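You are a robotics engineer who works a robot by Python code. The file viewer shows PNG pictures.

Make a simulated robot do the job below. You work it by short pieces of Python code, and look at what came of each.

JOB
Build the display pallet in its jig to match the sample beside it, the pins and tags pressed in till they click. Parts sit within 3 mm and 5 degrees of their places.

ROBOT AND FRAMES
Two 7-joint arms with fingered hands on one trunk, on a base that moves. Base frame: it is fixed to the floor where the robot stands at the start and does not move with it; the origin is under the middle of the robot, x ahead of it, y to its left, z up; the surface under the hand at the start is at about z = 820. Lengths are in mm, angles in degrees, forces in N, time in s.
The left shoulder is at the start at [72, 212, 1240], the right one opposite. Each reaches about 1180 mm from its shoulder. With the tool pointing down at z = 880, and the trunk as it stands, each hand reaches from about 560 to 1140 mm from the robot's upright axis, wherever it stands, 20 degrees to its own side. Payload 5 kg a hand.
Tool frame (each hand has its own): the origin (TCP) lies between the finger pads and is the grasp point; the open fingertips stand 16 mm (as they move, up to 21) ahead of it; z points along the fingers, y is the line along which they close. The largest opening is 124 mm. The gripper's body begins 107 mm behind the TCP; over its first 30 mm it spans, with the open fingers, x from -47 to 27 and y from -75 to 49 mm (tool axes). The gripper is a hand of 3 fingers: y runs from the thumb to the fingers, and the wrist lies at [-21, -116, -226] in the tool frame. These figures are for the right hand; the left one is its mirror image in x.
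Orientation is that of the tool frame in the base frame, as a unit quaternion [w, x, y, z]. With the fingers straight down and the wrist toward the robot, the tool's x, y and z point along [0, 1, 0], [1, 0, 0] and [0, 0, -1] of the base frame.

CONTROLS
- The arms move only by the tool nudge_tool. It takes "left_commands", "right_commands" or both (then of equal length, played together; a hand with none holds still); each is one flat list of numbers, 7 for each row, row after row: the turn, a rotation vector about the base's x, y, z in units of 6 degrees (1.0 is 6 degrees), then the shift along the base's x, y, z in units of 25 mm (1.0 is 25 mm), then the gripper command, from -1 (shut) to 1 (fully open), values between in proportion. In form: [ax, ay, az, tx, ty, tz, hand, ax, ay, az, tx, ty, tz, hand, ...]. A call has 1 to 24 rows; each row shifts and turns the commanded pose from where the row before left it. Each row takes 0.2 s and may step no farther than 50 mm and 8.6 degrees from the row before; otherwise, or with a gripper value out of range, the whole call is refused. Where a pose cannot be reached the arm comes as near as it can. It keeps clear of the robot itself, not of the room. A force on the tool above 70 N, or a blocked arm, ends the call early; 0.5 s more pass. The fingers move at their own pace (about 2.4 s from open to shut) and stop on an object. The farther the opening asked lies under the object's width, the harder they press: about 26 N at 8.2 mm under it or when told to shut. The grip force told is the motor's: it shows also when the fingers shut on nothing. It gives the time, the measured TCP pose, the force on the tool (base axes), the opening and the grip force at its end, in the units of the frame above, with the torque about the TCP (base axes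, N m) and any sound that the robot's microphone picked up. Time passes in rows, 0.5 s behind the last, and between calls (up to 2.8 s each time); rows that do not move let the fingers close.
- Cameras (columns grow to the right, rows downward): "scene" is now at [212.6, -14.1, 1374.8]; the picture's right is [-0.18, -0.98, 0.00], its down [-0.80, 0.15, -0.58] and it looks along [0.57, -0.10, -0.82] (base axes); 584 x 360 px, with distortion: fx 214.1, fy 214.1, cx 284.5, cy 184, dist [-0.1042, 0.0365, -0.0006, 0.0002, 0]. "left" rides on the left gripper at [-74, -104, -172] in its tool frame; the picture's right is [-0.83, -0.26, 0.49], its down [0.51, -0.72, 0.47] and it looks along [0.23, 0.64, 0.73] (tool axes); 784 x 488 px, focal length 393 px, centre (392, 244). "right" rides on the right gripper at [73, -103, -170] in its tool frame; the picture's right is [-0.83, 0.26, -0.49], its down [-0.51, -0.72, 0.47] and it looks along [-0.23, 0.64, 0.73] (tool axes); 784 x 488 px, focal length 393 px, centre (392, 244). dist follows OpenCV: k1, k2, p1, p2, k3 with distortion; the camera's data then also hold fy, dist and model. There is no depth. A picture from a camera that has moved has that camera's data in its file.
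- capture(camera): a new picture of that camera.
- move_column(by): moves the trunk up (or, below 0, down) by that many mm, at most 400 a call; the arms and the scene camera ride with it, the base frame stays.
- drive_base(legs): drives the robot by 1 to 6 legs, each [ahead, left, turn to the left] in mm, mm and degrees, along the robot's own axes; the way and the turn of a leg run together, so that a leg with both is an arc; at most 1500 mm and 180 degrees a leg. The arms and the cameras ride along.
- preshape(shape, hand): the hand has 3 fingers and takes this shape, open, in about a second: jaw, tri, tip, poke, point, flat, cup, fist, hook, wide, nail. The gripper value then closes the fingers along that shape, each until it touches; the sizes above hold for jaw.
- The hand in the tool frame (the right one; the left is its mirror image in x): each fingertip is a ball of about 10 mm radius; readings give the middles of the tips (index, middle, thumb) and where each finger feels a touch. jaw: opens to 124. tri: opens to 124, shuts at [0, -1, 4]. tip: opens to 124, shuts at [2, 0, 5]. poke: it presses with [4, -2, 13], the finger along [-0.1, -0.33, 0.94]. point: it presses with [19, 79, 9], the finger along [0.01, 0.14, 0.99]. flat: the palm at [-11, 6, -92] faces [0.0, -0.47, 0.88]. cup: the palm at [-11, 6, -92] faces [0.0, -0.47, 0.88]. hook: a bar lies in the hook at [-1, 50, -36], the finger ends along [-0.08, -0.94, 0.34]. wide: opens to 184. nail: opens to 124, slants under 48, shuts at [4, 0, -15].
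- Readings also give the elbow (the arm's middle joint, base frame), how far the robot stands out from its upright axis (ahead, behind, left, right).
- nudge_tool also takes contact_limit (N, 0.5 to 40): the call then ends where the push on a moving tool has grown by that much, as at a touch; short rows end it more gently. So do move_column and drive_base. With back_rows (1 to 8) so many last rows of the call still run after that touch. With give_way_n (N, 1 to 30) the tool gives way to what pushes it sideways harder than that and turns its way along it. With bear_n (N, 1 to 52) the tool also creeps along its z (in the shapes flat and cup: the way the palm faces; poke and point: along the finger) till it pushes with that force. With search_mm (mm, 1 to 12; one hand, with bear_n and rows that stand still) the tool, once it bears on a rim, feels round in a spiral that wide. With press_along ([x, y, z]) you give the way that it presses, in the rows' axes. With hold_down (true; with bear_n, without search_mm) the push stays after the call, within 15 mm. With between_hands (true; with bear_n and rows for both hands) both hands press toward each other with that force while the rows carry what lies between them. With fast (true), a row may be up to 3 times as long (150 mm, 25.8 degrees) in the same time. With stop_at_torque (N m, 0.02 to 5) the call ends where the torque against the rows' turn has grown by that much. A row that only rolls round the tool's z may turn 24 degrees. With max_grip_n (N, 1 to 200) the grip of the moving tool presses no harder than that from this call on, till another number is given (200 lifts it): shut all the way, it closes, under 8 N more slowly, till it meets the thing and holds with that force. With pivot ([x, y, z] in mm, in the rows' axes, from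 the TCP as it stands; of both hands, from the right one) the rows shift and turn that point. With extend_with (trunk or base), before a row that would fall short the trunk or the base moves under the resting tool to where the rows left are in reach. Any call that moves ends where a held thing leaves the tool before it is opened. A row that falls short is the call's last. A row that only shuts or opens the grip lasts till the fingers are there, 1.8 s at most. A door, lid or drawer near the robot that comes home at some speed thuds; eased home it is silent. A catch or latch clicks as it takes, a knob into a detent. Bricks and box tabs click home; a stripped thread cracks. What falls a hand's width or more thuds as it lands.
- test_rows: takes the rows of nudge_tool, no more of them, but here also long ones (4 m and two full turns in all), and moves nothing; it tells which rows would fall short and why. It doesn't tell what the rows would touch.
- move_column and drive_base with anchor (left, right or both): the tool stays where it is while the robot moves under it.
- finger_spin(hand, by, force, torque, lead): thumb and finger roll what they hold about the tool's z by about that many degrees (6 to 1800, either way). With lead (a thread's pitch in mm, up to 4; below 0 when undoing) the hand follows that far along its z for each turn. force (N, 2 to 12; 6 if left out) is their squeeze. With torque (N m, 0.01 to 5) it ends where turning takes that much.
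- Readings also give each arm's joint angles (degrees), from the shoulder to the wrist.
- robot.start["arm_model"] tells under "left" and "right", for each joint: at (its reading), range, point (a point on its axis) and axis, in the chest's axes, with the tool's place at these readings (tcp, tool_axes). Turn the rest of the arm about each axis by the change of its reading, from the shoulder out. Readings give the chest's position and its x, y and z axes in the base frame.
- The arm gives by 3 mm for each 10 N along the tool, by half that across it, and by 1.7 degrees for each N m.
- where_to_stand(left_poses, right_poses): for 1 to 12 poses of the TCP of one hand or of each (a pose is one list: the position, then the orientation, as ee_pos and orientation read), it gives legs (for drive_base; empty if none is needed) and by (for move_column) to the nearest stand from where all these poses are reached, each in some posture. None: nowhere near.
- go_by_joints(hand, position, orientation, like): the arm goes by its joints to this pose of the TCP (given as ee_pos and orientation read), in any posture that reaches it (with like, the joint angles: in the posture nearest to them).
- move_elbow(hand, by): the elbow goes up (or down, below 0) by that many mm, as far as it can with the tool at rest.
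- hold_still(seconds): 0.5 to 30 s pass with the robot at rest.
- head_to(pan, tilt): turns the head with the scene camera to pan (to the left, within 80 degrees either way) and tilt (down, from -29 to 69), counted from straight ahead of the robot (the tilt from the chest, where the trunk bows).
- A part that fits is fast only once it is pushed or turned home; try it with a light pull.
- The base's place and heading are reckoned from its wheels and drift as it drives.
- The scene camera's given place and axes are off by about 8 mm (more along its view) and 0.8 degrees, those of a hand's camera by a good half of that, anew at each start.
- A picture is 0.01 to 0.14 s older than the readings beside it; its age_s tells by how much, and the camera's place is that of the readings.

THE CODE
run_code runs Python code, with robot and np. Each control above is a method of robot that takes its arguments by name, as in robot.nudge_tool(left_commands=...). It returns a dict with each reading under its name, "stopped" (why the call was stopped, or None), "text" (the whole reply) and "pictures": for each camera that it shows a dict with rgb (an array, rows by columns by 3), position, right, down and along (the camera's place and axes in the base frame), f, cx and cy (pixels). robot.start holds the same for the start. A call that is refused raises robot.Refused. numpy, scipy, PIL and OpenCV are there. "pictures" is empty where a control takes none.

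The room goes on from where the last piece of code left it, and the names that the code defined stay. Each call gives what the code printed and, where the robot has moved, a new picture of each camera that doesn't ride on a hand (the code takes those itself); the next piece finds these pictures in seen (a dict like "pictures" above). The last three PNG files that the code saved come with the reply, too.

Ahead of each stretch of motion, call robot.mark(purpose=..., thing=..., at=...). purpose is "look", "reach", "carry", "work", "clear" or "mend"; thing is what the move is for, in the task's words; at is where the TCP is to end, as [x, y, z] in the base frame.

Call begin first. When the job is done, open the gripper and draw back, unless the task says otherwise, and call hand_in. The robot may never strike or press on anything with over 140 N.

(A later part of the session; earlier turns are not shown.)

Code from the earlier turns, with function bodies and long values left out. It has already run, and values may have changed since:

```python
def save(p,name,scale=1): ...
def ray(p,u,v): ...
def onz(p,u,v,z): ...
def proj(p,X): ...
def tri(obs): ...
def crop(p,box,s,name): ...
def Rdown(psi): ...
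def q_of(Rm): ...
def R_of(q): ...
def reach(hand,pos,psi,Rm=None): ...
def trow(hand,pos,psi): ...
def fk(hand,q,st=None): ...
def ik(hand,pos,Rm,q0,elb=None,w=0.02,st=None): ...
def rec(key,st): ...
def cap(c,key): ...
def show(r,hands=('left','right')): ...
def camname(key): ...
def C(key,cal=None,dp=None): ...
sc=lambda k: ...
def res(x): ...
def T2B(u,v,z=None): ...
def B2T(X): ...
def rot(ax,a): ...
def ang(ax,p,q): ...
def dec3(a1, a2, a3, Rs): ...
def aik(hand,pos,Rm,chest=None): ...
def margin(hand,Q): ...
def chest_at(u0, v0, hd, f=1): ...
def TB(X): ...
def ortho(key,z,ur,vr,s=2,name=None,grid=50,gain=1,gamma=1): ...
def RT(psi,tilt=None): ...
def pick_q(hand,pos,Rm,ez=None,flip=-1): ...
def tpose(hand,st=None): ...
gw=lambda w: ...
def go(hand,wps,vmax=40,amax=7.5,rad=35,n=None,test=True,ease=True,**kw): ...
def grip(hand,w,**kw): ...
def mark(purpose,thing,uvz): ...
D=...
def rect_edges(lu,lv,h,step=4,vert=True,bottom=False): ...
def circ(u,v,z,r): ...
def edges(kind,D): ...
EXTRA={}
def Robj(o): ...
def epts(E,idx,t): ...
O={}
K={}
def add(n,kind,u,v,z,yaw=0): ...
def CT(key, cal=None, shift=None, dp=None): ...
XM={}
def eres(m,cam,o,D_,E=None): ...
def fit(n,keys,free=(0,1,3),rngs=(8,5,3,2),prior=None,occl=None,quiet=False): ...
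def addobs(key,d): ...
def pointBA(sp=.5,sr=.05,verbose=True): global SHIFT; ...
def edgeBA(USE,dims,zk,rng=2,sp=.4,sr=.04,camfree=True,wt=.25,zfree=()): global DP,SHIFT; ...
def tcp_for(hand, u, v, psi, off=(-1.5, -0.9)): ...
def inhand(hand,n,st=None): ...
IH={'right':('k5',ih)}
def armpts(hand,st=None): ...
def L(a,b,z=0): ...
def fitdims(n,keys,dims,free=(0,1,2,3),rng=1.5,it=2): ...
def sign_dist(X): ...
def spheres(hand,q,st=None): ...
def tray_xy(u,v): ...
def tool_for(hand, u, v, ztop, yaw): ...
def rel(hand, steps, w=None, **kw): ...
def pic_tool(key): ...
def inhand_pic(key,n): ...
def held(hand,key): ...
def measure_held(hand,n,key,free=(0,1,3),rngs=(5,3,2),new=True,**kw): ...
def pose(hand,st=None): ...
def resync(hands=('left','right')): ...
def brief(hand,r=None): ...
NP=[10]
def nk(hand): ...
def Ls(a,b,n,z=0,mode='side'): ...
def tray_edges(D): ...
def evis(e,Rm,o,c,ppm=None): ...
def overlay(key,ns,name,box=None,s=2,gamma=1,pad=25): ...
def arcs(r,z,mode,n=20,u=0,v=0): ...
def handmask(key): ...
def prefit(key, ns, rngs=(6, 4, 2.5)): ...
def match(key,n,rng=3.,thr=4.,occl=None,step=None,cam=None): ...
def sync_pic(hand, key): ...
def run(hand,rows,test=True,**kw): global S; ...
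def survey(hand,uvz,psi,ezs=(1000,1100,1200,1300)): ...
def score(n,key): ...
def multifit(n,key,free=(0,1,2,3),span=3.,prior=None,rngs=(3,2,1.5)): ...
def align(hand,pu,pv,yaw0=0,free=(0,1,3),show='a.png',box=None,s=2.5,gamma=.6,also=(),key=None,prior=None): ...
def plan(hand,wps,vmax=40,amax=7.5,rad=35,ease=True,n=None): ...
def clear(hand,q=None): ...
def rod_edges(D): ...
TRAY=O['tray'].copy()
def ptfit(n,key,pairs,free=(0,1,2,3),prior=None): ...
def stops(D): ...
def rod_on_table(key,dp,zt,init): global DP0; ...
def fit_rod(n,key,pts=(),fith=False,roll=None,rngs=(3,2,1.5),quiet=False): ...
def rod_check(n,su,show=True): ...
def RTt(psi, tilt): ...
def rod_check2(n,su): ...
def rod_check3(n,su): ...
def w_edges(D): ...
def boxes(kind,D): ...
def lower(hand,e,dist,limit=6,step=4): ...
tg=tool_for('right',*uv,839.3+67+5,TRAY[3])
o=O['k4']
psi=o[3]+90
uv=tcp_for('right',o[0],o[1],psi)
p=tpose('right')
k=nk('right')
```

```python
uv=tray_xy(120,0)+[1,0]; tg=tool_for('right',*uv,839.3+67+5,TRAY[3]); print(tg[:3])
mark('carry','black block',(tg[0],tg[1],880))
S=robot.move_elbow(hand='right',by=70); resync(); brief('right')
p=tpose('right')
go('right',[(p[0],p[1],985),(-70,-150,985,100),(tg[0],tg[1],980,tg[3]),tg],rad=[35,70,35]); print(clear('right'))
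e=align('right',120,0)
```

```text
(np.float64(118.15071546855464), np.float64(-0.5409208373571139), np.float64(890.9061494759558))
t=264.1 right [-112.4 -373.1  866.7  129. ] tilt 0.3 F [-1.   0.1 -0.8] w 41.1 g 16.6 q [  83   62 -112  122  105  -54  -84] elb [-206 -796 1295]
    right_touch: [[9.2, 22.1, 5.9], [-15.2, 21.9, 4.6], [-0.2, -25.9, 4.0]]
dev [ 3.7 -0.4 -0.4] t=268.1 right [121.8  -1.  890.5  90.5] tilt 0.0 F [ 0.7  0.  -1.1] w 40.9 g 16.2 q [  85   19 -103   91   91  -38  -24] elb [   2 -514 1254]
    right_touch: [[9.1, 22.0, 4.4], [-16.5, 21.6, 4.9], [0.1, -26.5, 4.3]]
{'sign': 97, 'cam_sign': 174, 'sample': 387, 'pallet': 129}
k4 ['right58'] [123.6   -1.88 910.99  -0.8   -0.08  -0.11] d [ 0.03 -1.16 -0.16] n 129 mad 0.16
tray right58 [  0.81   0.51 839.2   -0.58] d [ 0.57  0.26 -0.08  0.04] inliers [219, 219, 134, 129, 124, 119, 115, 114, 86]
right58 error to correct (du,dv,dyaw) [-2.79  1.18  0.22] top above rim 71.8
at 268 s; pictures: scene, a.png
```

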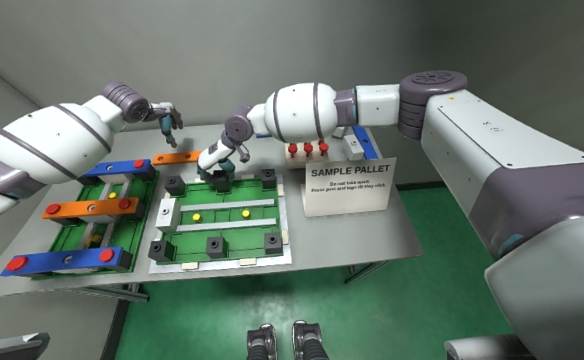

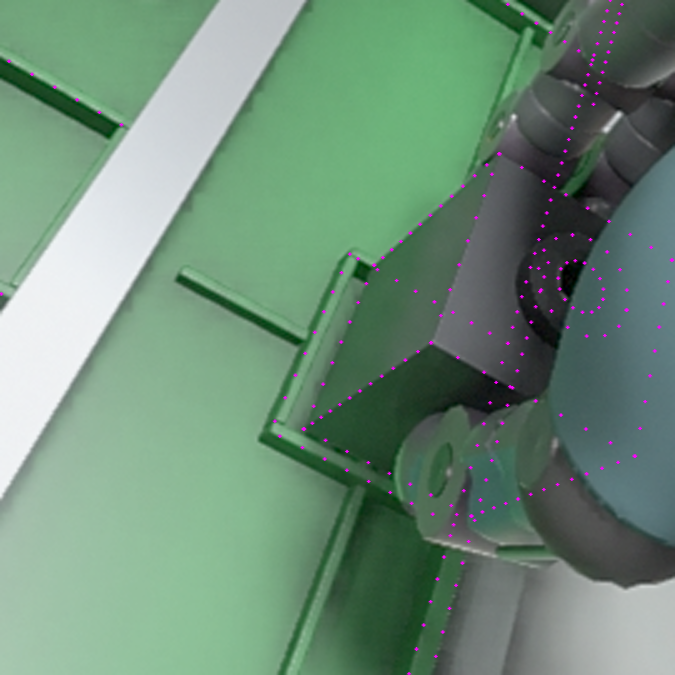

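```python
lower('right',e,19)
e=align('right',120,0,s=1.5)
cap('scene','scene59');O['tray']=TRAY.copy()
O['w3'][:4]=[253,-529.3,886.7,5];O['b2'][:4]=[318,-617,830.7,5]
dp=prefit('scene59',['tray','b1','w2','p1','p2','p3','p4','p5','p6','or'],rngs=(2,1.5))
fit('w3',['right2','right3'],rngs=(6,4,2));fit('w3',['right2','right3','scene3'],rngs=(2,1.5))
XM['scene3']=[np.array([(916,488),(1187,471),(1160,625),(918,649)])*2/3]
fit('b2',['scene3'],rngs=(3,2,1.5))
overlay('scene3',['w2','w3','b2'],'b.png',s=12,box=(320,105,395,170),gamma=.8)
overlay('right2',['w2','w3','b2'],'c.png',s=6,box=(370,170,490,320),gamma=.8);
```

```text
dev [0.1 1.  7.3] t=270.4 right [116.8   1.5 879.1  90.5] tilt 0.1 F [ 0.8 -0.5  2.5] w 41.5 g 16.8 q [  84   18 -104   90   91  -37  -24] elb [   4 -509 1247]
    STOP stopped in row 8 (right hand): the force on the tool changed by as much as was asked; the 
    right_touch: [[8.6, 21.5, 4.5], [-16.1, 22.0, 3.3], [0.4, -26.2, 3.5]]
k4 ['right59'] [120.16  -0.24 898.66  -0.76   0.05  -0.22] d [0.17 0.17 0.06] n 109 mad 0.18
tray right59 [  0.4    0.37 839.61  -0.6 ] d [0.15 0.12 0.33 0.02] inliers [212, 212, 127, 121, 108, 108, 101, 100, 78]
right59 error to correct (du,dv,dyaw) [ 0.23 -0.65  0.16] top above rim 59.1
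scene59 dp [-2.29 -0.53 -0.19  0.03  0.09  0.1 ] shift [0.55 2.25 0.45] mad 0.28
w3 ['right2', 'right3'] [ 249.16 -527.56  886.7     6.39    0.      0.  ] d [-3.84  1.74  1.39] n 52 mad 0.28
w3 ['right2', 'right3', 'scene3'] [ 249.15 -527.58  886.7     6.32    0.      0.  ] d [-0.01 -0.03 -0.06] n 95 mad 0.29
b2 ['scene3'] [ 308.99 -614.49  830.7     0.15    0.      0.  ] d [-9.01  2.51 -4.85] n 45 mad 0.20
at 270 s; pictures: scene, a.png, b.png, c.png
```

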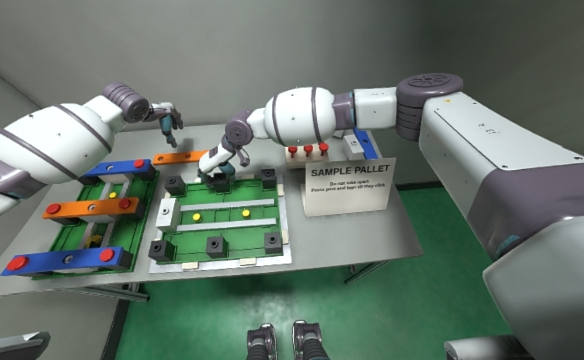

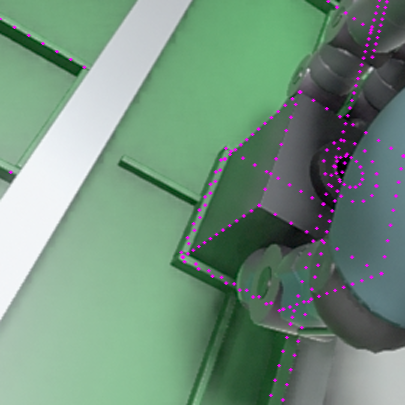

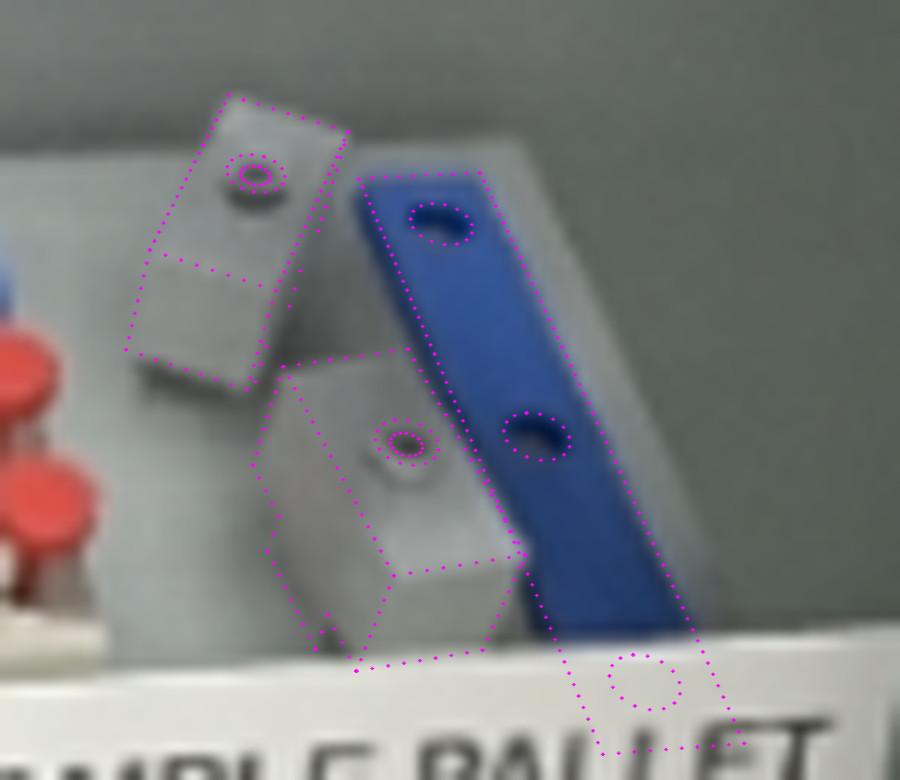

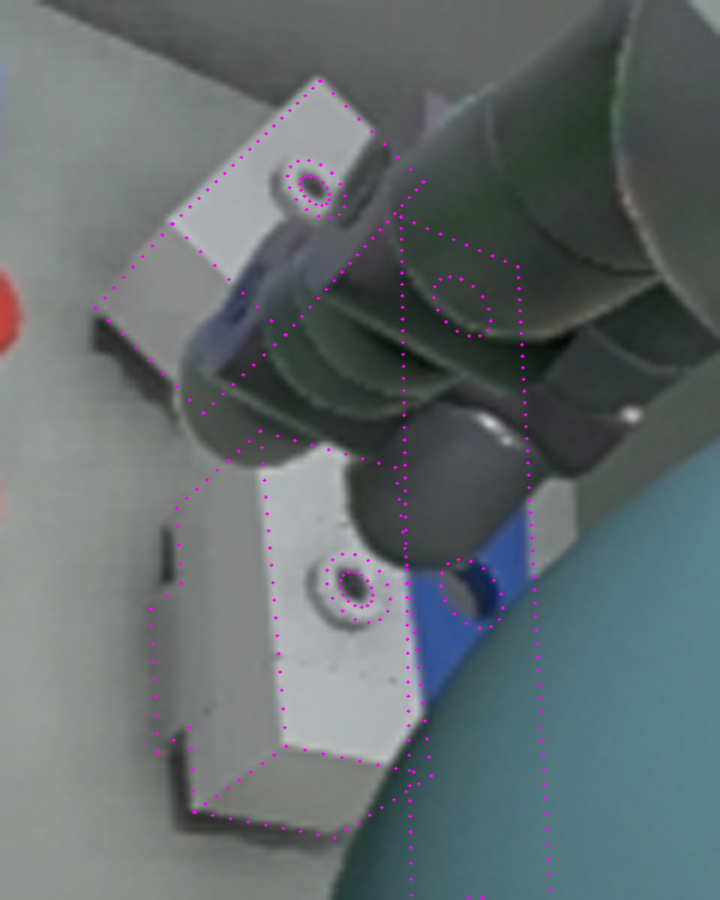

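```python
O['k4']=np.r_[tray_xy(120,0),898.4,-.6,0,0]
mark('clear','black block',(118,0,960))
grip('right',68)
o=O['w3'];psi=o[3]+90;uv=tcp_for('right',o[0],o[1],psi)
survey('right',(*uv,868),psi,(1150,1200,1250,1300))
mark('reach','white block',(*uv,868))
p=tpose('right')
go('right',[(p[0],p[1],975),(210,-230,975,92),(*uv,970,psi,78),(*uv,925,psi,78)],rad=[35,80,30]); print(clear('right'))
k=nk('right');cap('right',k);kw3=k;multifit('w3',k,free=(0,1,3));overlay(k,['w3','w2','b2','p3','p6','p2'],'a.png',s=1.5,box=(0,0,784,488),gamma=.8);
```

```text
dev [ 0.1 -0.1 -0.3] t=271.9 right [116.8   1.4 878.8  90.5] tilt 0.1 F [0.2 0.  0.6] w 66.4 g 0.0 q [  84   18 -104   90   91  -37  -24] elb [   4 -509 1247]
   right [ 248. -527.  868.] elb [-153. -700. 1154.] [ 58.  43. -52.  64.  99. -82. -89.] {'sign': 74, 'cam_sign': 108, 'sample': 829, 'pallet': 436}
   right [ 248. -527.  868.] elb [-140. -718. 1205.] [ 68.  47. -72.  64. 112. -74. -91.] {'sign': 97, 'cam_sign': 108, 'sample': 847, 'pallet': 438}
   right [ 248. -527.  868.] elb [-126. -723. 1247.] [ 77.  48. -89.  64. 123. -68. -94.] {'sign': 113, 'cam_sign': 108, 'sample': 857, 'pallet': 438}
   right [ 248. -527.  868.] elb [-104. -717. 1298.] [  88.   47. -110.   64.  138.  -62. -100.] {'sign': 132, 'cam_sign': 108, 'sample': 864, 'pallet': 438}
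dev [ 0.2 -1.6 -1.2] t=276.2 right [ 247.8 -528.4  923.8   96.5] tilt 0.2 F [-0.6  0.8 -0.8] w 77.7 g 0.0 q [ 80  50 -89  68 122 -71 -91] elb [-131 -736 1273]
{'sign': 152, 'cam_sign': 139, 'sample': 869, 'pallet': 458}
w3 right60 [ 249.23 -527.33  886.7     7.03] d [0.08 0.25 0.71] inliers [170, 170, 88, 80, 68, 60, 41, 39, 37]
at 276 s; pictures: scene, a.png
```

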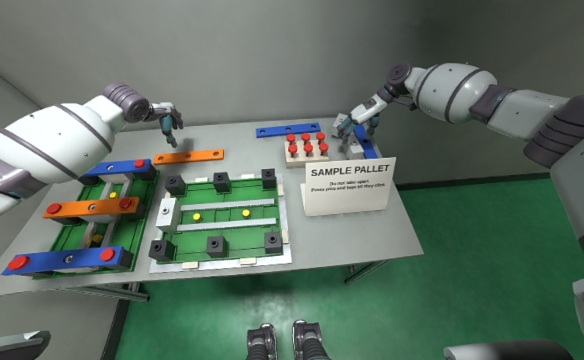

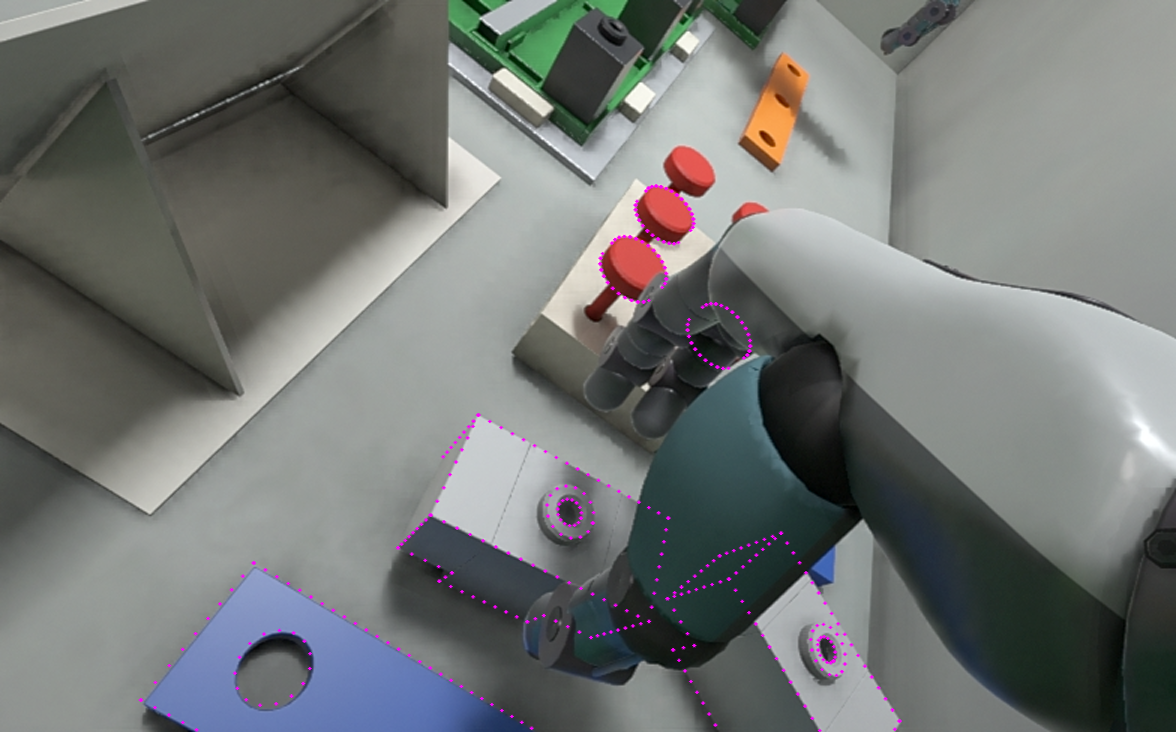

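```python
fit('b2',kw3,rngs=(5,3,2))
o=O['w3'];psi=o[3]+90;uv=tcp_for('right',o[0],o[1],psi)
go('right',[(*uv,900,psi,74),(*uv,868,psi,74)],vmax=25,rad=5)
grip('right',36)
k=nk('right');cap('right',k);dp=prefit(k,['p2','p3','p1','b2','w2'],rngs=(4,3,2));sh=CT(k,dp=dp)['position']-CT(k)['position']
O['w3'][2]=886.9-.5*sh[2];multifit('w3',k,free=(0,1,3));IH['right']=('w3',inhand_pic(k,'w3'));print(IH['right'][1][0]); overlay(k,['w3'],'b.png',s=1.5,gamma=.8);
assert all(t is not None for t in S['right_touch'])
uv=tray_xy(0,0); tg=tool_for('right',*uv,839.3+67+5,TRAY[3]); print(tg[:3])
mark('carry','white block',(tg[0],tg[1],880))
p=tpose('right')
go('right',[(p[0],p[1],990),(210,-220,990,92),(tg[0],tg[1],985,tg[3]),tg],rad=[30,80,30]); print(clear('right'))
e=align('right',0,0,box=(164,190,470,470))
```

```text
b2 ['right60'] [ 310.66 -614.79  830.7     0.54    0.      0.  ] d [ 1.67 -0.29  0.4 ] n 75 mad 0.26
dev [ 0.2 -1.4 -1.6] t=277.3 right [ 247.9 -528.1  866.4   96.9] tilt 0.2 F [ 0.2 -0.7 -0.5] w 74.0 g 0.0 q [ 77  47 -89  63 123 -69 -95] elb [-121 -721 1246]
dev [ 0.5 -1.2 -1.8] t=278.8 right [ 248.2 -528.3  865.6   96.9] tilt 0.2 F [ 0.1 -0.   0. ] w 41.0 g 23.2 q [ 76  47 -89  63 123 -69 -95] elb [-121 -721 1246]
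    right_touch: [[8.4, 23.0, 4.7], [-16.6, 23.1, 4.1], [0.3, -25.5, 2.6]]
right61 dp [-0.47 -1.1   0.06 -0.15  0.06  0.14] shift [-1.01  0.58  0.24] mad 0.29
w3 right61 [ 250.19 -528.38  886.78    6.99] d [ 0.96 -1.05 -0.04] inliers [135, 134, 134, 134, 64, 63, 50, 20, 20]
[ -2.17  -0.75 -21.13]
(np.float64(-1.9737337020993957), np.float64(0.9325908901454961), np.float64(890.1732417602088))
dev [0.9 0.9 0.8] t=283.6 right [ -1.1   1.8 891.   90.1] tilt 0.1 F [-0.6  0.2 -2.6] w 41.8 g 17.3 q [  84   21 -107  108   69  -37    2] elb [  -6 -537 1252]
    right_touch: [[7.5, 21.5, 5.4], [-14.9, 21.8, 5.2], [-0.4, -25.8, 3.0]]
{'sign': 99, 'cam_sign': 226, 'sample': 385, 'pallet': 129}
w3 ['right62'] [ -0.12   1.52 912.13  -0.13   0.19  -0.09] d [-0.28 -1.12  0.13] n 154 mad 0.29
tray right62 [  0.53   2.25 839.37  -0.57] d [0.29 2.   0.09 0.05] inliers [154, 154, 110, 95, 86, 86, 73, 45, 36]
right62 error to correct (du,dv,dyaw) [ 0.65  0.72 -0.44] top above rim 72.8
at 284 s; pictures: scene, b.png, a.png
```

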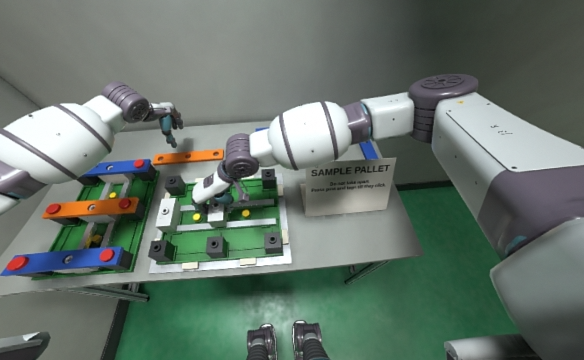

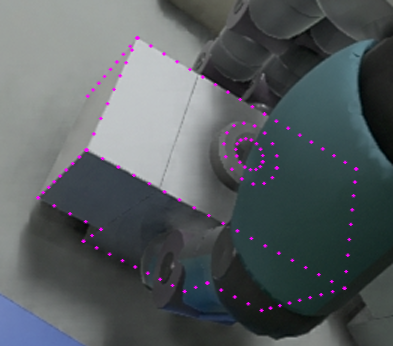

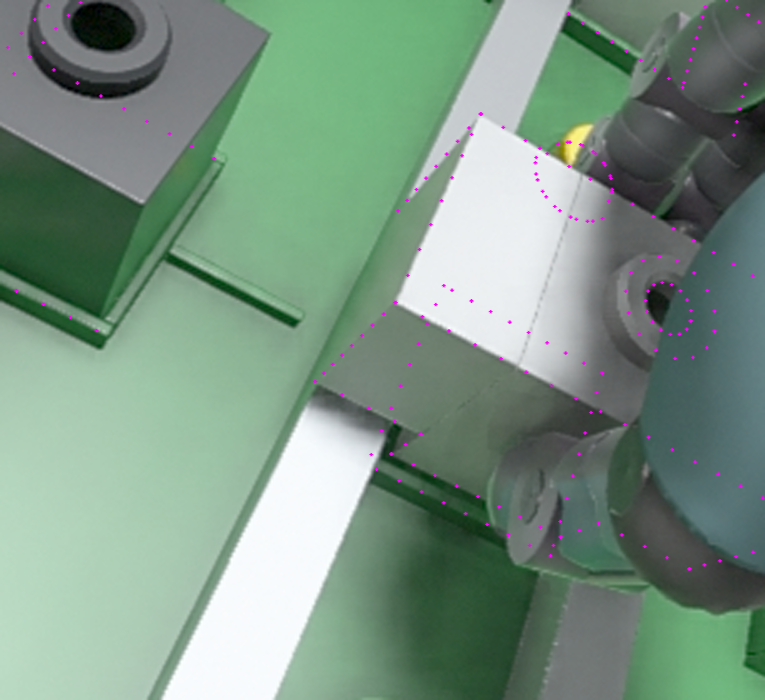

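```python
lower('right',e,20)
e=align('right',0,0,box=(164,190,470,470),s=1.5)
```

```text
dev [-0.1 -0.3  9.5] t=285.8 right [ -1.1   1.7 878.5  89.6] tilt 0.2 F [-0.5 -0.4 -1.1] w 41.5 g 18.2 q [  83   21 -107  107   68  -36    2] elb [  -8 -530 1244]
    STOP stopped in row 8 (right hand): the force on the tool changed by as much as was asked; the 
    right_touch: [[7.8, 22.0, 5.6], [-15.5, 21.3, 4.6], [0.3, -25.8, 3.0]]
w3 ['right63'] [  0.54   1.41 899.25  -0.85   0.19  -0.02] d [ 0.15 -0.21 -0.2 ] n 146 mad 0.19
tray right63 [  0.28   1.51 839.29  -0.63] d [ 0.04  1.27  0.01 -0.01] inliers [160, 160, 111, 111, 100, 93, 93, 38, 36]
right63 error to correct (du,dv,dyaw) [-0.26  0.11  0.22] top above rim 60.0
at 286 s; pictures: scene, a.png
```

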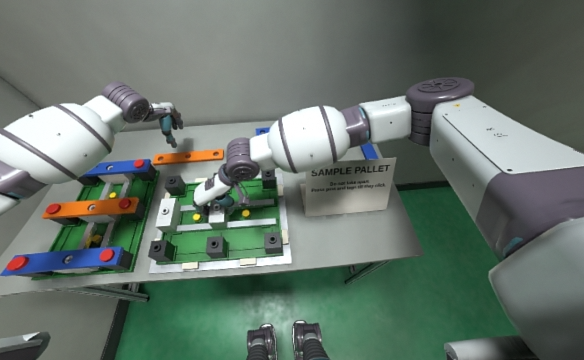

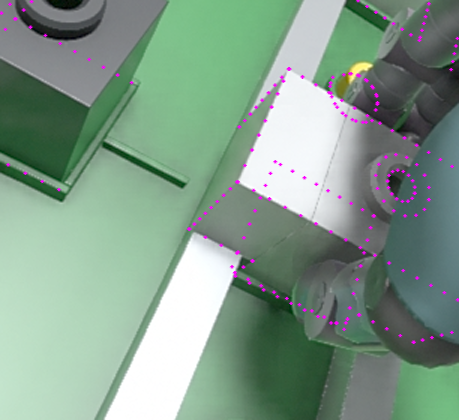

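```python
O['tray']=TRAY.copy();O['w3']=np.r_[tray_xy(0,0),898.8,-.6,0,0]
mark('clear','white block',(0,0,960))
grip('right',68)
o=O['w2'];psi=o[3]+90;uv=tcp_for('right',o[0],o[1],psi)
survey('right',(*uv,868),psi,(1150,1200,1250))
mark('reach','white block',(*uv,868))
p=tpose('right')
go('right',[(p[0],p[1],975),(230,-220,975,80),(*uv,970,psi,76),(*uv,868,psi,76)],rad=[30,80,30]); print(clear('right'))
grip('right',36)
k=nk('right');cap('right',k);dp=prefit(k,['p2','p3','p5','p6','b1','b2'],rngs=(5,3,2));sh=CT(k,dp=dp)['position']-CT(k)['position'];kw2=k
O['w2'][2]=886.9-.7*sh[2];multifit('w2',k,free=(0,1,3));IH['right']=('w2',inhand_pic(k,'w2'));print(IH['right'][1][0]); overlay(k,['w2'],'b.png',s=1.5,gamma=.8);
assert all(t is not None for t in S['right_touch'])
uv=tray_xy(0,-170); tg=tool_for('right',*uv,839.3+67+5,TRAY[3]); print(tg[:3])
mark('carry','white block',(tg[0],tg[1],880))
p=tpose('right')
go('right',[(p[0],p[1],990),(230,-200,990,80),(tg[0]+10,tg[1],985,tg[3]),tg],rad=[30,80,30]); print(clear('right'))
e=align('right',0,-170,box=(164,190,470,470))
```

```text
dev [ 0.6  0.6 -1.1] t=287.4 right [ -0.6   2.3 877.4  89.5] tilt 0.2 F [0.1 0.1 0.1] w 66.5 g 0.1 q [  83   21 -107  107   68  -36    2] elb [  -4 -534 1242]
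   right [ 389. -510.  868.] elb [ -92. -625. 1151.] [ 63.  32. -46.  47.  86. -66. -63.] {'sign': 66, 'cam_sign': 176, 'sample': 790, 'pallet': 379}
   right [ 389. -510.  868.] elb [ -82. -649. 1199.] [ 71.  36. -70.  47. 105. -57. -64.] {'sign': 97, 'cam_sign': 176, 'sample': 811, 'pallet': 379}
   right [ 389. -510.  868.] elb [ -65. -655. 1251.] [ 81.  37. -95.  47. 127. -49. -69.] {'sign': 127, 'cam_sign': 176, 'sample': 824, 'pallet': 379}
dev [-1.4 -0.5  1. ] t=292.4 right [ 387.7 -510.7  869.    58.8] tilt 0.2 F [ 0.5 -0.3  0.3] w 75.6 g 0.0 q [ 77  38 -86  47 119 -52 -66] elb [ -74 -655 1234]
{'sign': 118, 'cam_sign': 176, 'sample': 820, 'pallet': 379}
dev [-1.9  0.5 -0.5] t=293.9 right [ 386.6 -509.9  867.9   58.9] tilt 0.2 F [-0.2 -0.   0.1] w 41.5 g 22.8 q [ 77  38 -86  47 119 -52 -66] elb [ -74 -655 1234]
    right_touch: [[8.0, 22.9, 4.7], [-16.1, 22.8, 3.7], [0.1, -25.2, 2.6]]
right64 dp [ 0.9   0.72 -0.86 -0.14  0.02  0.01] shift [ 0.35 -1.19  0.74] mad 0.14
w2 right64 [ 389.66 -510.54  886.39  -31.35] d [-0.19  1.24 -0.07] inliers [138, 137, 137, 103, 69, 53, 52, 39, 32]
[ -3.95  -0.19 -19.39]
(np.float64(-5.584166535593848), np.float64(-169.5329121444782), np.float64(891.9157858596568))
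dev [ 2.5 -0.4 -1. ] t=298.6 right [  -3.  -169.9  890.9   89. ] tilt 0.2 F [-0.3  0.1 -1.6] w 41.0 g 16.6 q [  84   42 -108  117   76  -35  -14] elb [ -84 -688 1272]
    right_touch: [[8.2, 22.0, 5.4], [-15.7, 22.0, 5.2], [0.2, -25.5, 3.4]]
{'sign': 80, 'cam_sign': 149, 'sample': 542, 'pallet': 147}
w2 ['right65'] [  -0.45 -169.5   910.97   -0.87   -0.01    0.15] d [ 0.37 -1.11  0.28] n 144 mad 0.20
tray right65 [ -0.02   0.81 840.39  -0.58] d [-0.26  0.57  1.11  0.04] inliers [174, 174, 150, 150, 148, 148, 135, 115, 110]
right65 error to correct (du,dv,dyaw) [-1.29  0.32  0.29] top above rim 70.6
at 299 s; pictures: scene, b.png, a.png
```

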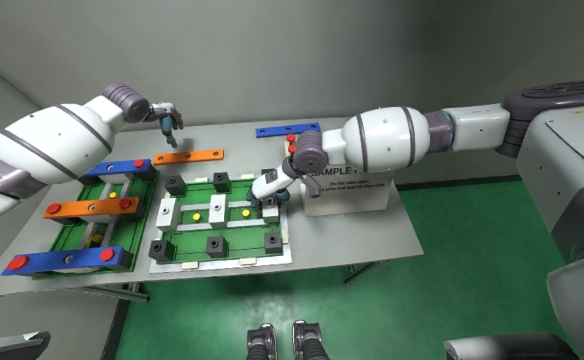

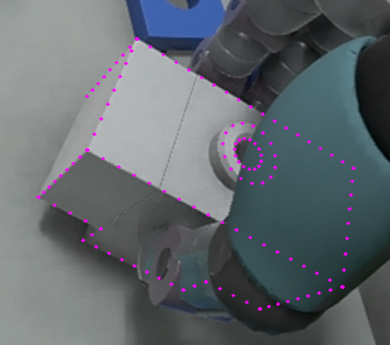

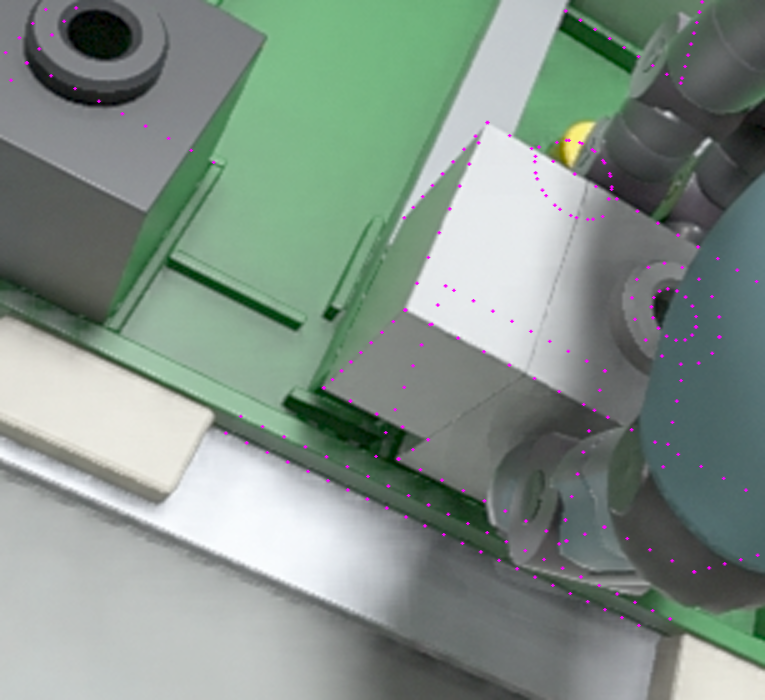

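```python
lower('right',e,18)
e=align('right',0,-170,box=(164,190,470,470),s=1.5)
k='right%d'%NP[0]
for n in('k6','k3'): O[n]=O[n].copy();o=O[n].copy();K[n]='k';fit(n,k,free=(0,1,2,3),rngs=(4,3,2));print(n,'top above rim',O[n][2]-O['tray'][2],'offset',O[n][:2]-tray_xy(-120,-170 if n=='k6' else 0));O[n]=o
```

```text
dev [ 1.  -0.5  7.5] t=300.7 right [  -5.  -169.8  880.1   89.5] tilt 0.1 F [-0.8  0.6 -1.9] w 41.4 g 17.1 q [  83   42 -108  117   76  -35  -16] elb [ -83 -687 1262]
    STOP stopped in row 8 (right hand): the force on the tool changed by as much as was asked; the 
    right_touch: [[7.6, 22.3, 5.2], [-16.1, 21.4, 5.1], [-0.6, -26.0, 3.4]]
w2 ['right66'] [  -0.12 -170.08  899.16    0.11    0.04    0.07] d [ 0.08 -0.28  0.56] n 138 mad 0.28
tray right66 [  1.49   0.2  839.59  -0.65] d [ 1.25 -0.04  0.3  -0.03] inliers [169, 169, 142, 142, 130, 128, 126, 112, 101]
right66 error to correct (du,dv,dyaw) [-0.31  0.29 -0.76] top above rim 59.6
k6 ['right66'] [-120.48 -169.15  899.28   -0.58    0.      0.  ] d [ 1.1  -0.7   0.88 -0.13] n 243 mad 0.13
k6 top above rim 59.69341910876176 offset [-0.06 -0.72]
k3 ['right66'] [-118.27    1.06  899.27   -1.65    0.      0.  ] d [ 1.48 -0.48  0.87 -1.05] n 153 mad 0.22
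k3 top above rim 59.686167655139116 offset [ 0.23 -0.5 ]
at 301 s; pictures: scene, a.png
```

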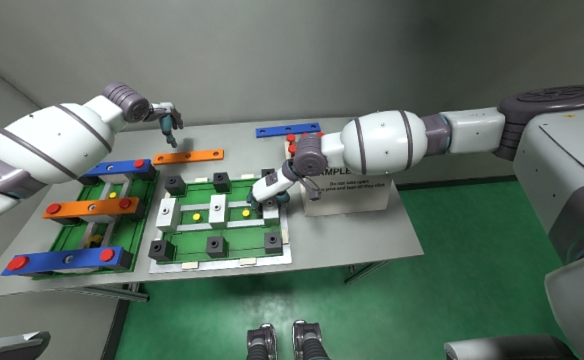

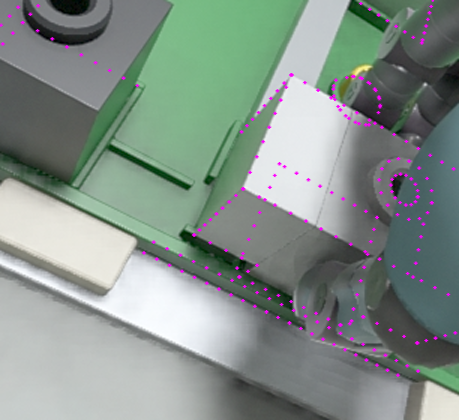

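```python
O['tray']=TRAY.copy();O['w2']=np.r_[tray_xy(0,-170),898.8,-.6,0,0]
c=CT('scene3');print('wall foot',[onz(c,u/3,v/3,0).round() for u,v in[(1250,566),(1500,549),(1700,535)]])
c=CT(kw3);print('table far edge',[onz(c,u/1.5,v/1.5,819.7).round() for u,v in[(896,90),(890,200)]])
mark('clear','white block',(-5,-170,960))
grip('right',68)
o=O['b2'];psi=o[3]+90;uv=tcp_for('right',o[0],o[1],psi,off=(-1.5,-1));RB2=RTt(psi,1.5)
survey('right',(*uv,837),RB2,(1150,1200,1250))
mark('reach','blue board',(*uv,838))
p=tpose('right')
go('right',[(p[0],p[1],975),(220,-220,975,90),(*uv,970,RB2,74),(*uv,875,RB2,74)],rad=[30,80,40]); print(clear('right'))
D.update(bt=11.5,bw=52.,bl=300.,br=12.5,bs=120.)
def b_edges(D):
    a,b,h=D['bl']/2,D['bw']/2,D['bt'];E=[]
    for s in(1,-1):
        for x0,x1 in[(-a,-a/2),(-a/2,0),(0,a/2),(a/2,a)]: E+=[Ls((x0,s*b),(x1,s*b),(0,s),0,'sil'),Ls((x0,s*b),(x1,s*b),(0,s),-h,'bot')]
        E+=[Ls((s*a,-b),(s*a,b),(s,0),0,'sil'),Ls((s*a,-b),(s*a,b),(s,0),-h,'bot')]
    return E+sum([circ(k*D['bs'],0,0,D['br']) for k in(-1,0,1)],[])
EXTRA['B']=b_edges
_bx=boxes
def boxes(kind,D): return _bx('b' if kind=='B' else kind,D)
for n in('or','b1','b2'):K[n]='B'
kb2=nk('right');cap('right',kb2);multifit('b2',kb2,free=(0,1,3));fitdims('b2',[kb2],['bt'],free=(0,1,2,3),rng=2);print(pic_tool(kb2)[0])
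overlay(kb2,['b2'],'a.png',s=1.5,box=(0,0,784,488),gamma=.8);
o=O['b1'].copy();fitdims('b1',['right2','right3','left28','right0'],['bt'],free=(0,1,2,3),rng=2);O['b1']=o
```

```text
wall foot [array([  506., -1435.,     0.]), array([  483., -2277.,     0.]), array([  471., -2919.,     0.])]
table far edge [array([510., 619., 820.]), array([504., 181., 820.])]
dev [-0.1 -0.1  0. ] t=302.2 right [  -5.1 -169.9  880.1   89.5] tilt 0.1 F [-0.1 -0.2  0.1] w 65.7 g 0.1 q [  83   42 -108  117   76  -35  -16] elb [ -83 -687 1262]
   right [ 309. -614.  837.] elb [ -83. -607. 1150.] [  62.   28.  -24.   30.   73.  -93. -107.] {'sign': 70, 'cam_sign': 186, 'sample': 782, 'pallet': 388}
   right [ 309. -614.  837.] elb [ -78. -643. 1202.] [  72.   36.  -72.   30.  116.  -81. -108.] {'sign': 111, 'cam_sign': 186, 'sample': 808, 'pallet': 427}
   right [ 309. -614.  837.] elb [ -58. -641. 1249.] [  82.   35. -114.   30.  153.  -75. -114.] {'sign': 137, 'cam_sign': 186, 'sample': 817, 'pallet': 442}
dev [-2.8  0.1 -1.8] t=306.9 right [ 306.3 -613.7  873.2   90.5] tilt 1.5 F [-0.8 -0.8  0.9] w 73.1 g 0.1 q [  77   40  -85   37  126  -78 -105] elb [ -87 -672 1236]
{'sign': 148, 'cam_sign': 192, 'sample': 831, 'pallet': 451}
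b2 right67 [ 310.63 -612.5   830.7     0.39] d [-0.03  2.29 -0.15] inliers [133, 133, 123, 122, 121, 108, 80, 70, 66]
b2 [ 310.89 -613.23  831.96    0.46    0.      0.  ] {'bt': 10.36} mad 0.23 177
[ 306.65 -612.6   874.72]
b1 [ 419.35 -278.27  830.96   92.69    0.      0.  ] {'bt': 12.68} mad 0.16 433
at 307 s; pictures: scene, a.png
```

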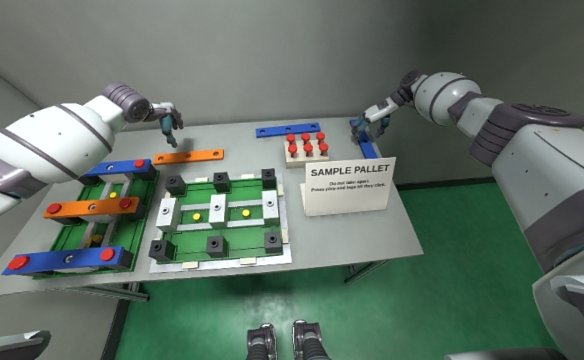

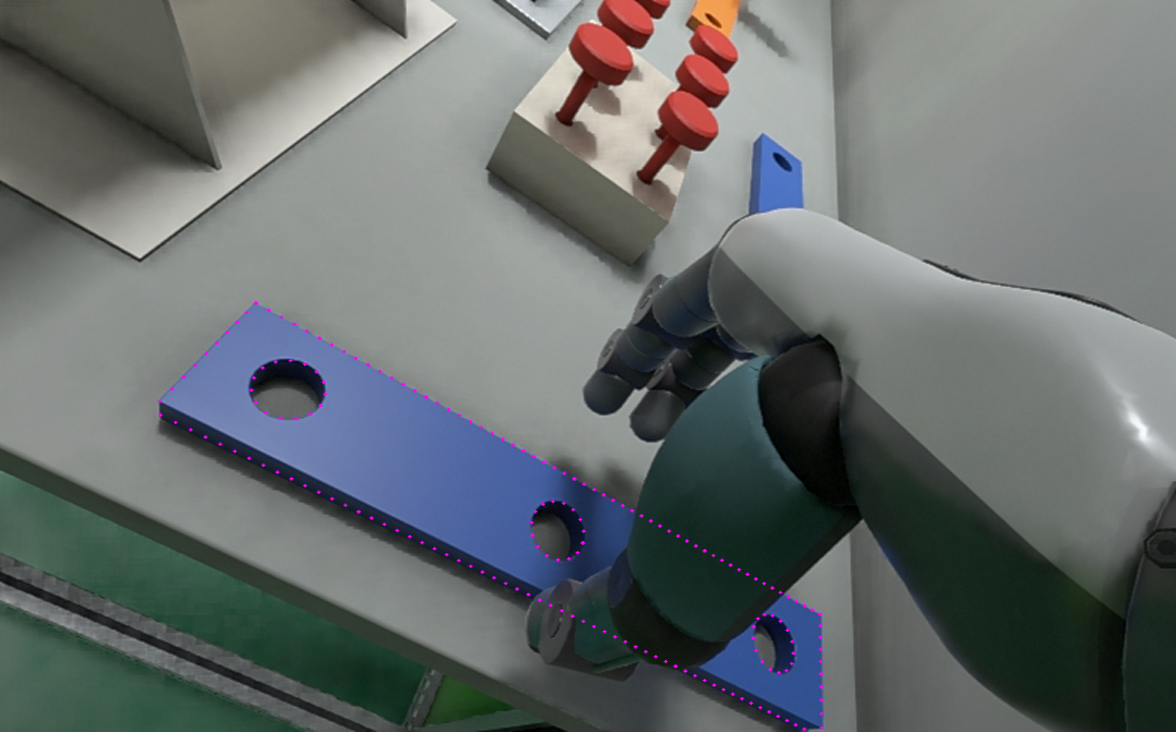

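```python
D['bt']=12.;fit('b2',kb2,free=(0,1,2,3),rngs=(2,1.5));sync_pic('right',kb2)
o=O['b2'];psi=o[3]+90;uv=tcp_for('right',o[0],o[1],psi,off=(-1.5,-1));RB2=RTt(psi,1.5)
go('right',[(*uv,860,RB2,68),(*uv,o[2]+14,RB2,68)],vmax=14,rad=4)
rel('right',[(0,0,-2)]*8,contact_limit=4);print(S['right_fingertips'])
```

```text
b2 ['right67'] [ 310.86 -614.59  833.91    0.44    0.      0.  ] d [-0.03 -1.36  1.95 -0.02] n 226 mad 0.24
dev [ 0.6 -0.8 -1.3] t=307.8 right [ 309.9 -614.4  846.6   90.5] tilt 1.4 F [-0.   0.7 -1. ] w 67.6 g 0.1 q [  76   37  -86   31  128  -79 -108] elb [ -75 -649 1224]
dev [1.4 1.1 5.5] t=309.7 right [ 310.9 -612.8  836.9   90.5] tilt 1.3 F [ 0.9 -0.5  0.8] w 67.5 g 0.0 q [  75   36  -86   29  128  -79 -110] elb [ -71 -645 1218]
    STOP stopped in row 7 (right hand): the force on the tool changed by as much as was asked; the 
    right_touch: [None, None, [5.3, -51.1, 16.2]]
[[8.8, 44.0, 5.4], [-15.9, 44.5, 4.9], [-1.0, -44.8, 4.5]]
at 310 s; pictures: scene
```

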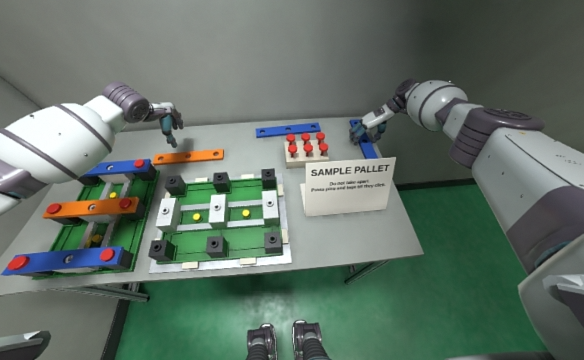

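```python
run('right',[[0,0,0,0,0,-.5/25,gw(38)],[0,0,0,0,0,0,gw(38)]],False);grip('right',38);print(S['right_fingertips'])
kg=nk('right');cap('right',kg);multifit('b2',kg,free=(0,1,2,3),prior=[.02,.02,.1,.02]);IH['right']=('b2',inhand_pic(kg,'b2'));print(IH['right'][1][0])
mark('carry','blue board',(0,-170,917))
rel('right',[(0,0,3),(0,0,6),(0,0,8),(0,0,6),(0,0,0),(0,0,0),(0,0,0)])
k=nk('right');cap('right',k);held('right',k);fit('b2',k,free=(0,1,2,3,4,5),rngs=(4,3,2),prior=[.1,.1,.1,.1,.1,.1]);print(inhand_pic(k,'b2')[0])
overlay(k,['b2'],'a.png',s=1.5,box=(0,100,784,488),gamma=.8);
```

```text
dev [ 0.6 -3.1  0.9] t=310.9 right [ 311.5 -615.9  837.3   90.4] tilt 1.3 F [-1.1 -1.1  2. ] w 47.0 g 26.1 q [  75   36  -86   28  128  -79 -110] elb [ -68 -641 1216]
    right_touch: [[8.5, 26.5, 3.6], [-16.5, 25.2, 4.2], [0.0, -26.8, 4.2]]
dev [ 0.5 -1.7  0.5] t=311.2 right [ 311.6 -615.6  837.2   90.5] tilt 1.3 F [ 0.3 -1.   2.2] w 45.8 g 25.9 q [  75   36  -86   28  128  -79 -110] elb [ -68 -641 1216]
    right_touch: [[7.9, 25.6, 4.2], [-16.5, 25.3, 3.7], [-0.2, -27.3, 3.0]]
[[7.4, 32.0, 4.8], [-16.5, 32.8, 3.8], [-0.4, -34.4, 2.8]]
b2 right68 [ 310.29 -613.82  831.74    0.  ] d [-0.57  0.77 -2.17 -0.44] inliers [281, 281, 177, 137, 121, 109, 108, 91, 77]
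[-0.63 -0.35  5.36]
dev [-0.4 -0.7 -0.1] t=312.7 right [ 310.9 -615.3  859.8   90.5] tilt 1.4 F [-0.1  0.3 -2. ] w 44.7 g 21.4 q [  76   38  -85   33  127  -79 -107] elb [ -78 -660 1229]
    right_touch: [[8.9, 25.7, 5.2], [-16.0, 24.4, 4.0], [-0.5, -26.8, 4.4]]
b2 ['right69'] [ 310.86 -615.1   854.45    0.45    0.7    -0.62] d [ 0.21 -0.64 -0.31  0.38  0.58 -0.54] n 317 mad 0.20
[-0.83 -1.    5.65]
at 313 s; pictures: scene, a.png
```

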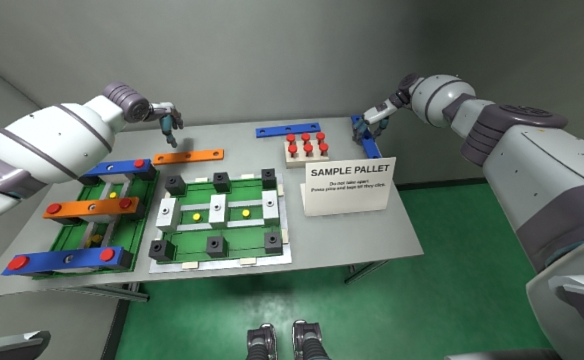

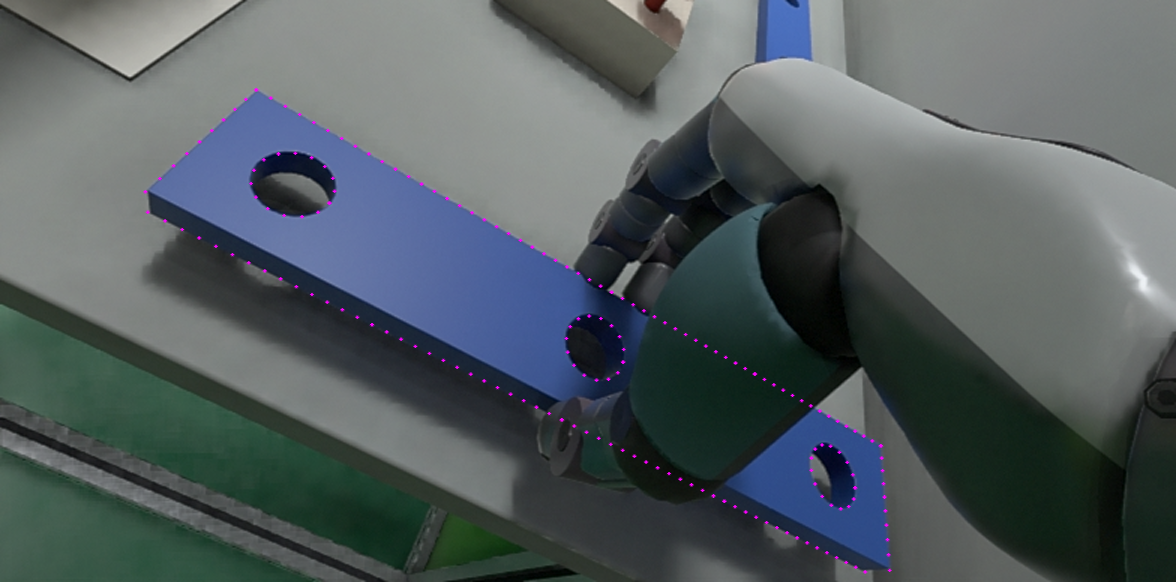

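```python
IH['right']=('b2',inhand_pic(k,'b2'))
for n in('k1','k2','k3','k4','k5','k6'):K[n]='k';O[n][2]=898.8
uv=tray_xy(0,-170); tg=tool_for('right',*uv,906.5+12+4,TRAY[3]); print(tg[:3])
p=tpose('right')
go('right',[(p[0],p[1],960),(290,tg[1],960,tg[3]),(tg[0],tg[1],955,tg[3]),tg],rad=[30,70,25],vmax=30); print(clear('right'))
def balign(hand,pv,show=True,key=None):
    n=IH[hand][0]
    if key is None: key=nk(hand);cap(hand,key)
    held(hand,key);O['tray']=TRAY.copy()
    fit(n,key,free=(0,1,2,3,4,5),rngs=(4,3,2,1.5),prior=[.1,.1,.1,.1,.1,.3]);IH[hand]=(n,inhand_pic(key,n));multifit('tray',key,prior=[.1,.1,1,3])
    e=np.r_[tray_xy(0,pv)-O[n][:2],(O['tray'][3]-O[n][3]+45)%90-45];print(key,'error',e,'bottom above block tops %.1f'%(O[n][2]-D['bt']-O['tray'][2]-59.6),'tilt',O[n][4:],'in hand',IH[hand][1][0])
    if show: overlay(key,['tray',n],'a.png',s=1.8,box=(0,100,784,488),gamma=.7)
    return e
e=balign('right',-170)
```

```text
(np.float64(-2.3619718647401076), np.float64(-168.8128820649353), np.float64(928.1718468506168))
dev [-0.7  0.6  0.5] t=319.6 right [  -3.4 -168.   928.1   89.5] tilt 1.1 F [ 0.1  0.7 -1.1] w 44.7 g 21.6 q [  88   43 -108  120   81  -36  -15] elb [ -85 -693 1294]
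    right_touch: [[9.0, 24.9, 5.4], [-16.4, 25.3, 4.1], [0.1, -27.1, 4.3]]
{'sign': 111, 'cam_sign': 167, 'sample': 557, 'pallet': 180}
b2 ['right70'] [  -2.74 -168.93  921.99   -0.61    1.2     0.51] d [ 0.28 -0.49 -0.03  0.15  1.12  0.19] n 330 mad 0.29
tray right70 [  1.15  -2.77 841.95  -0.58] d [ 0.91 -3.01  2.67  0.04] inliers [149, 142, 141, 134, 123, 122, 121, 112, 112]
right70 error [ 2.18 -3.83  0.03] bottom above block tops 8.4 tilt [1.2  0.51] in hand [-1.12 -1.49  5.67]
at 320 s; pictures: scene, a.png
```

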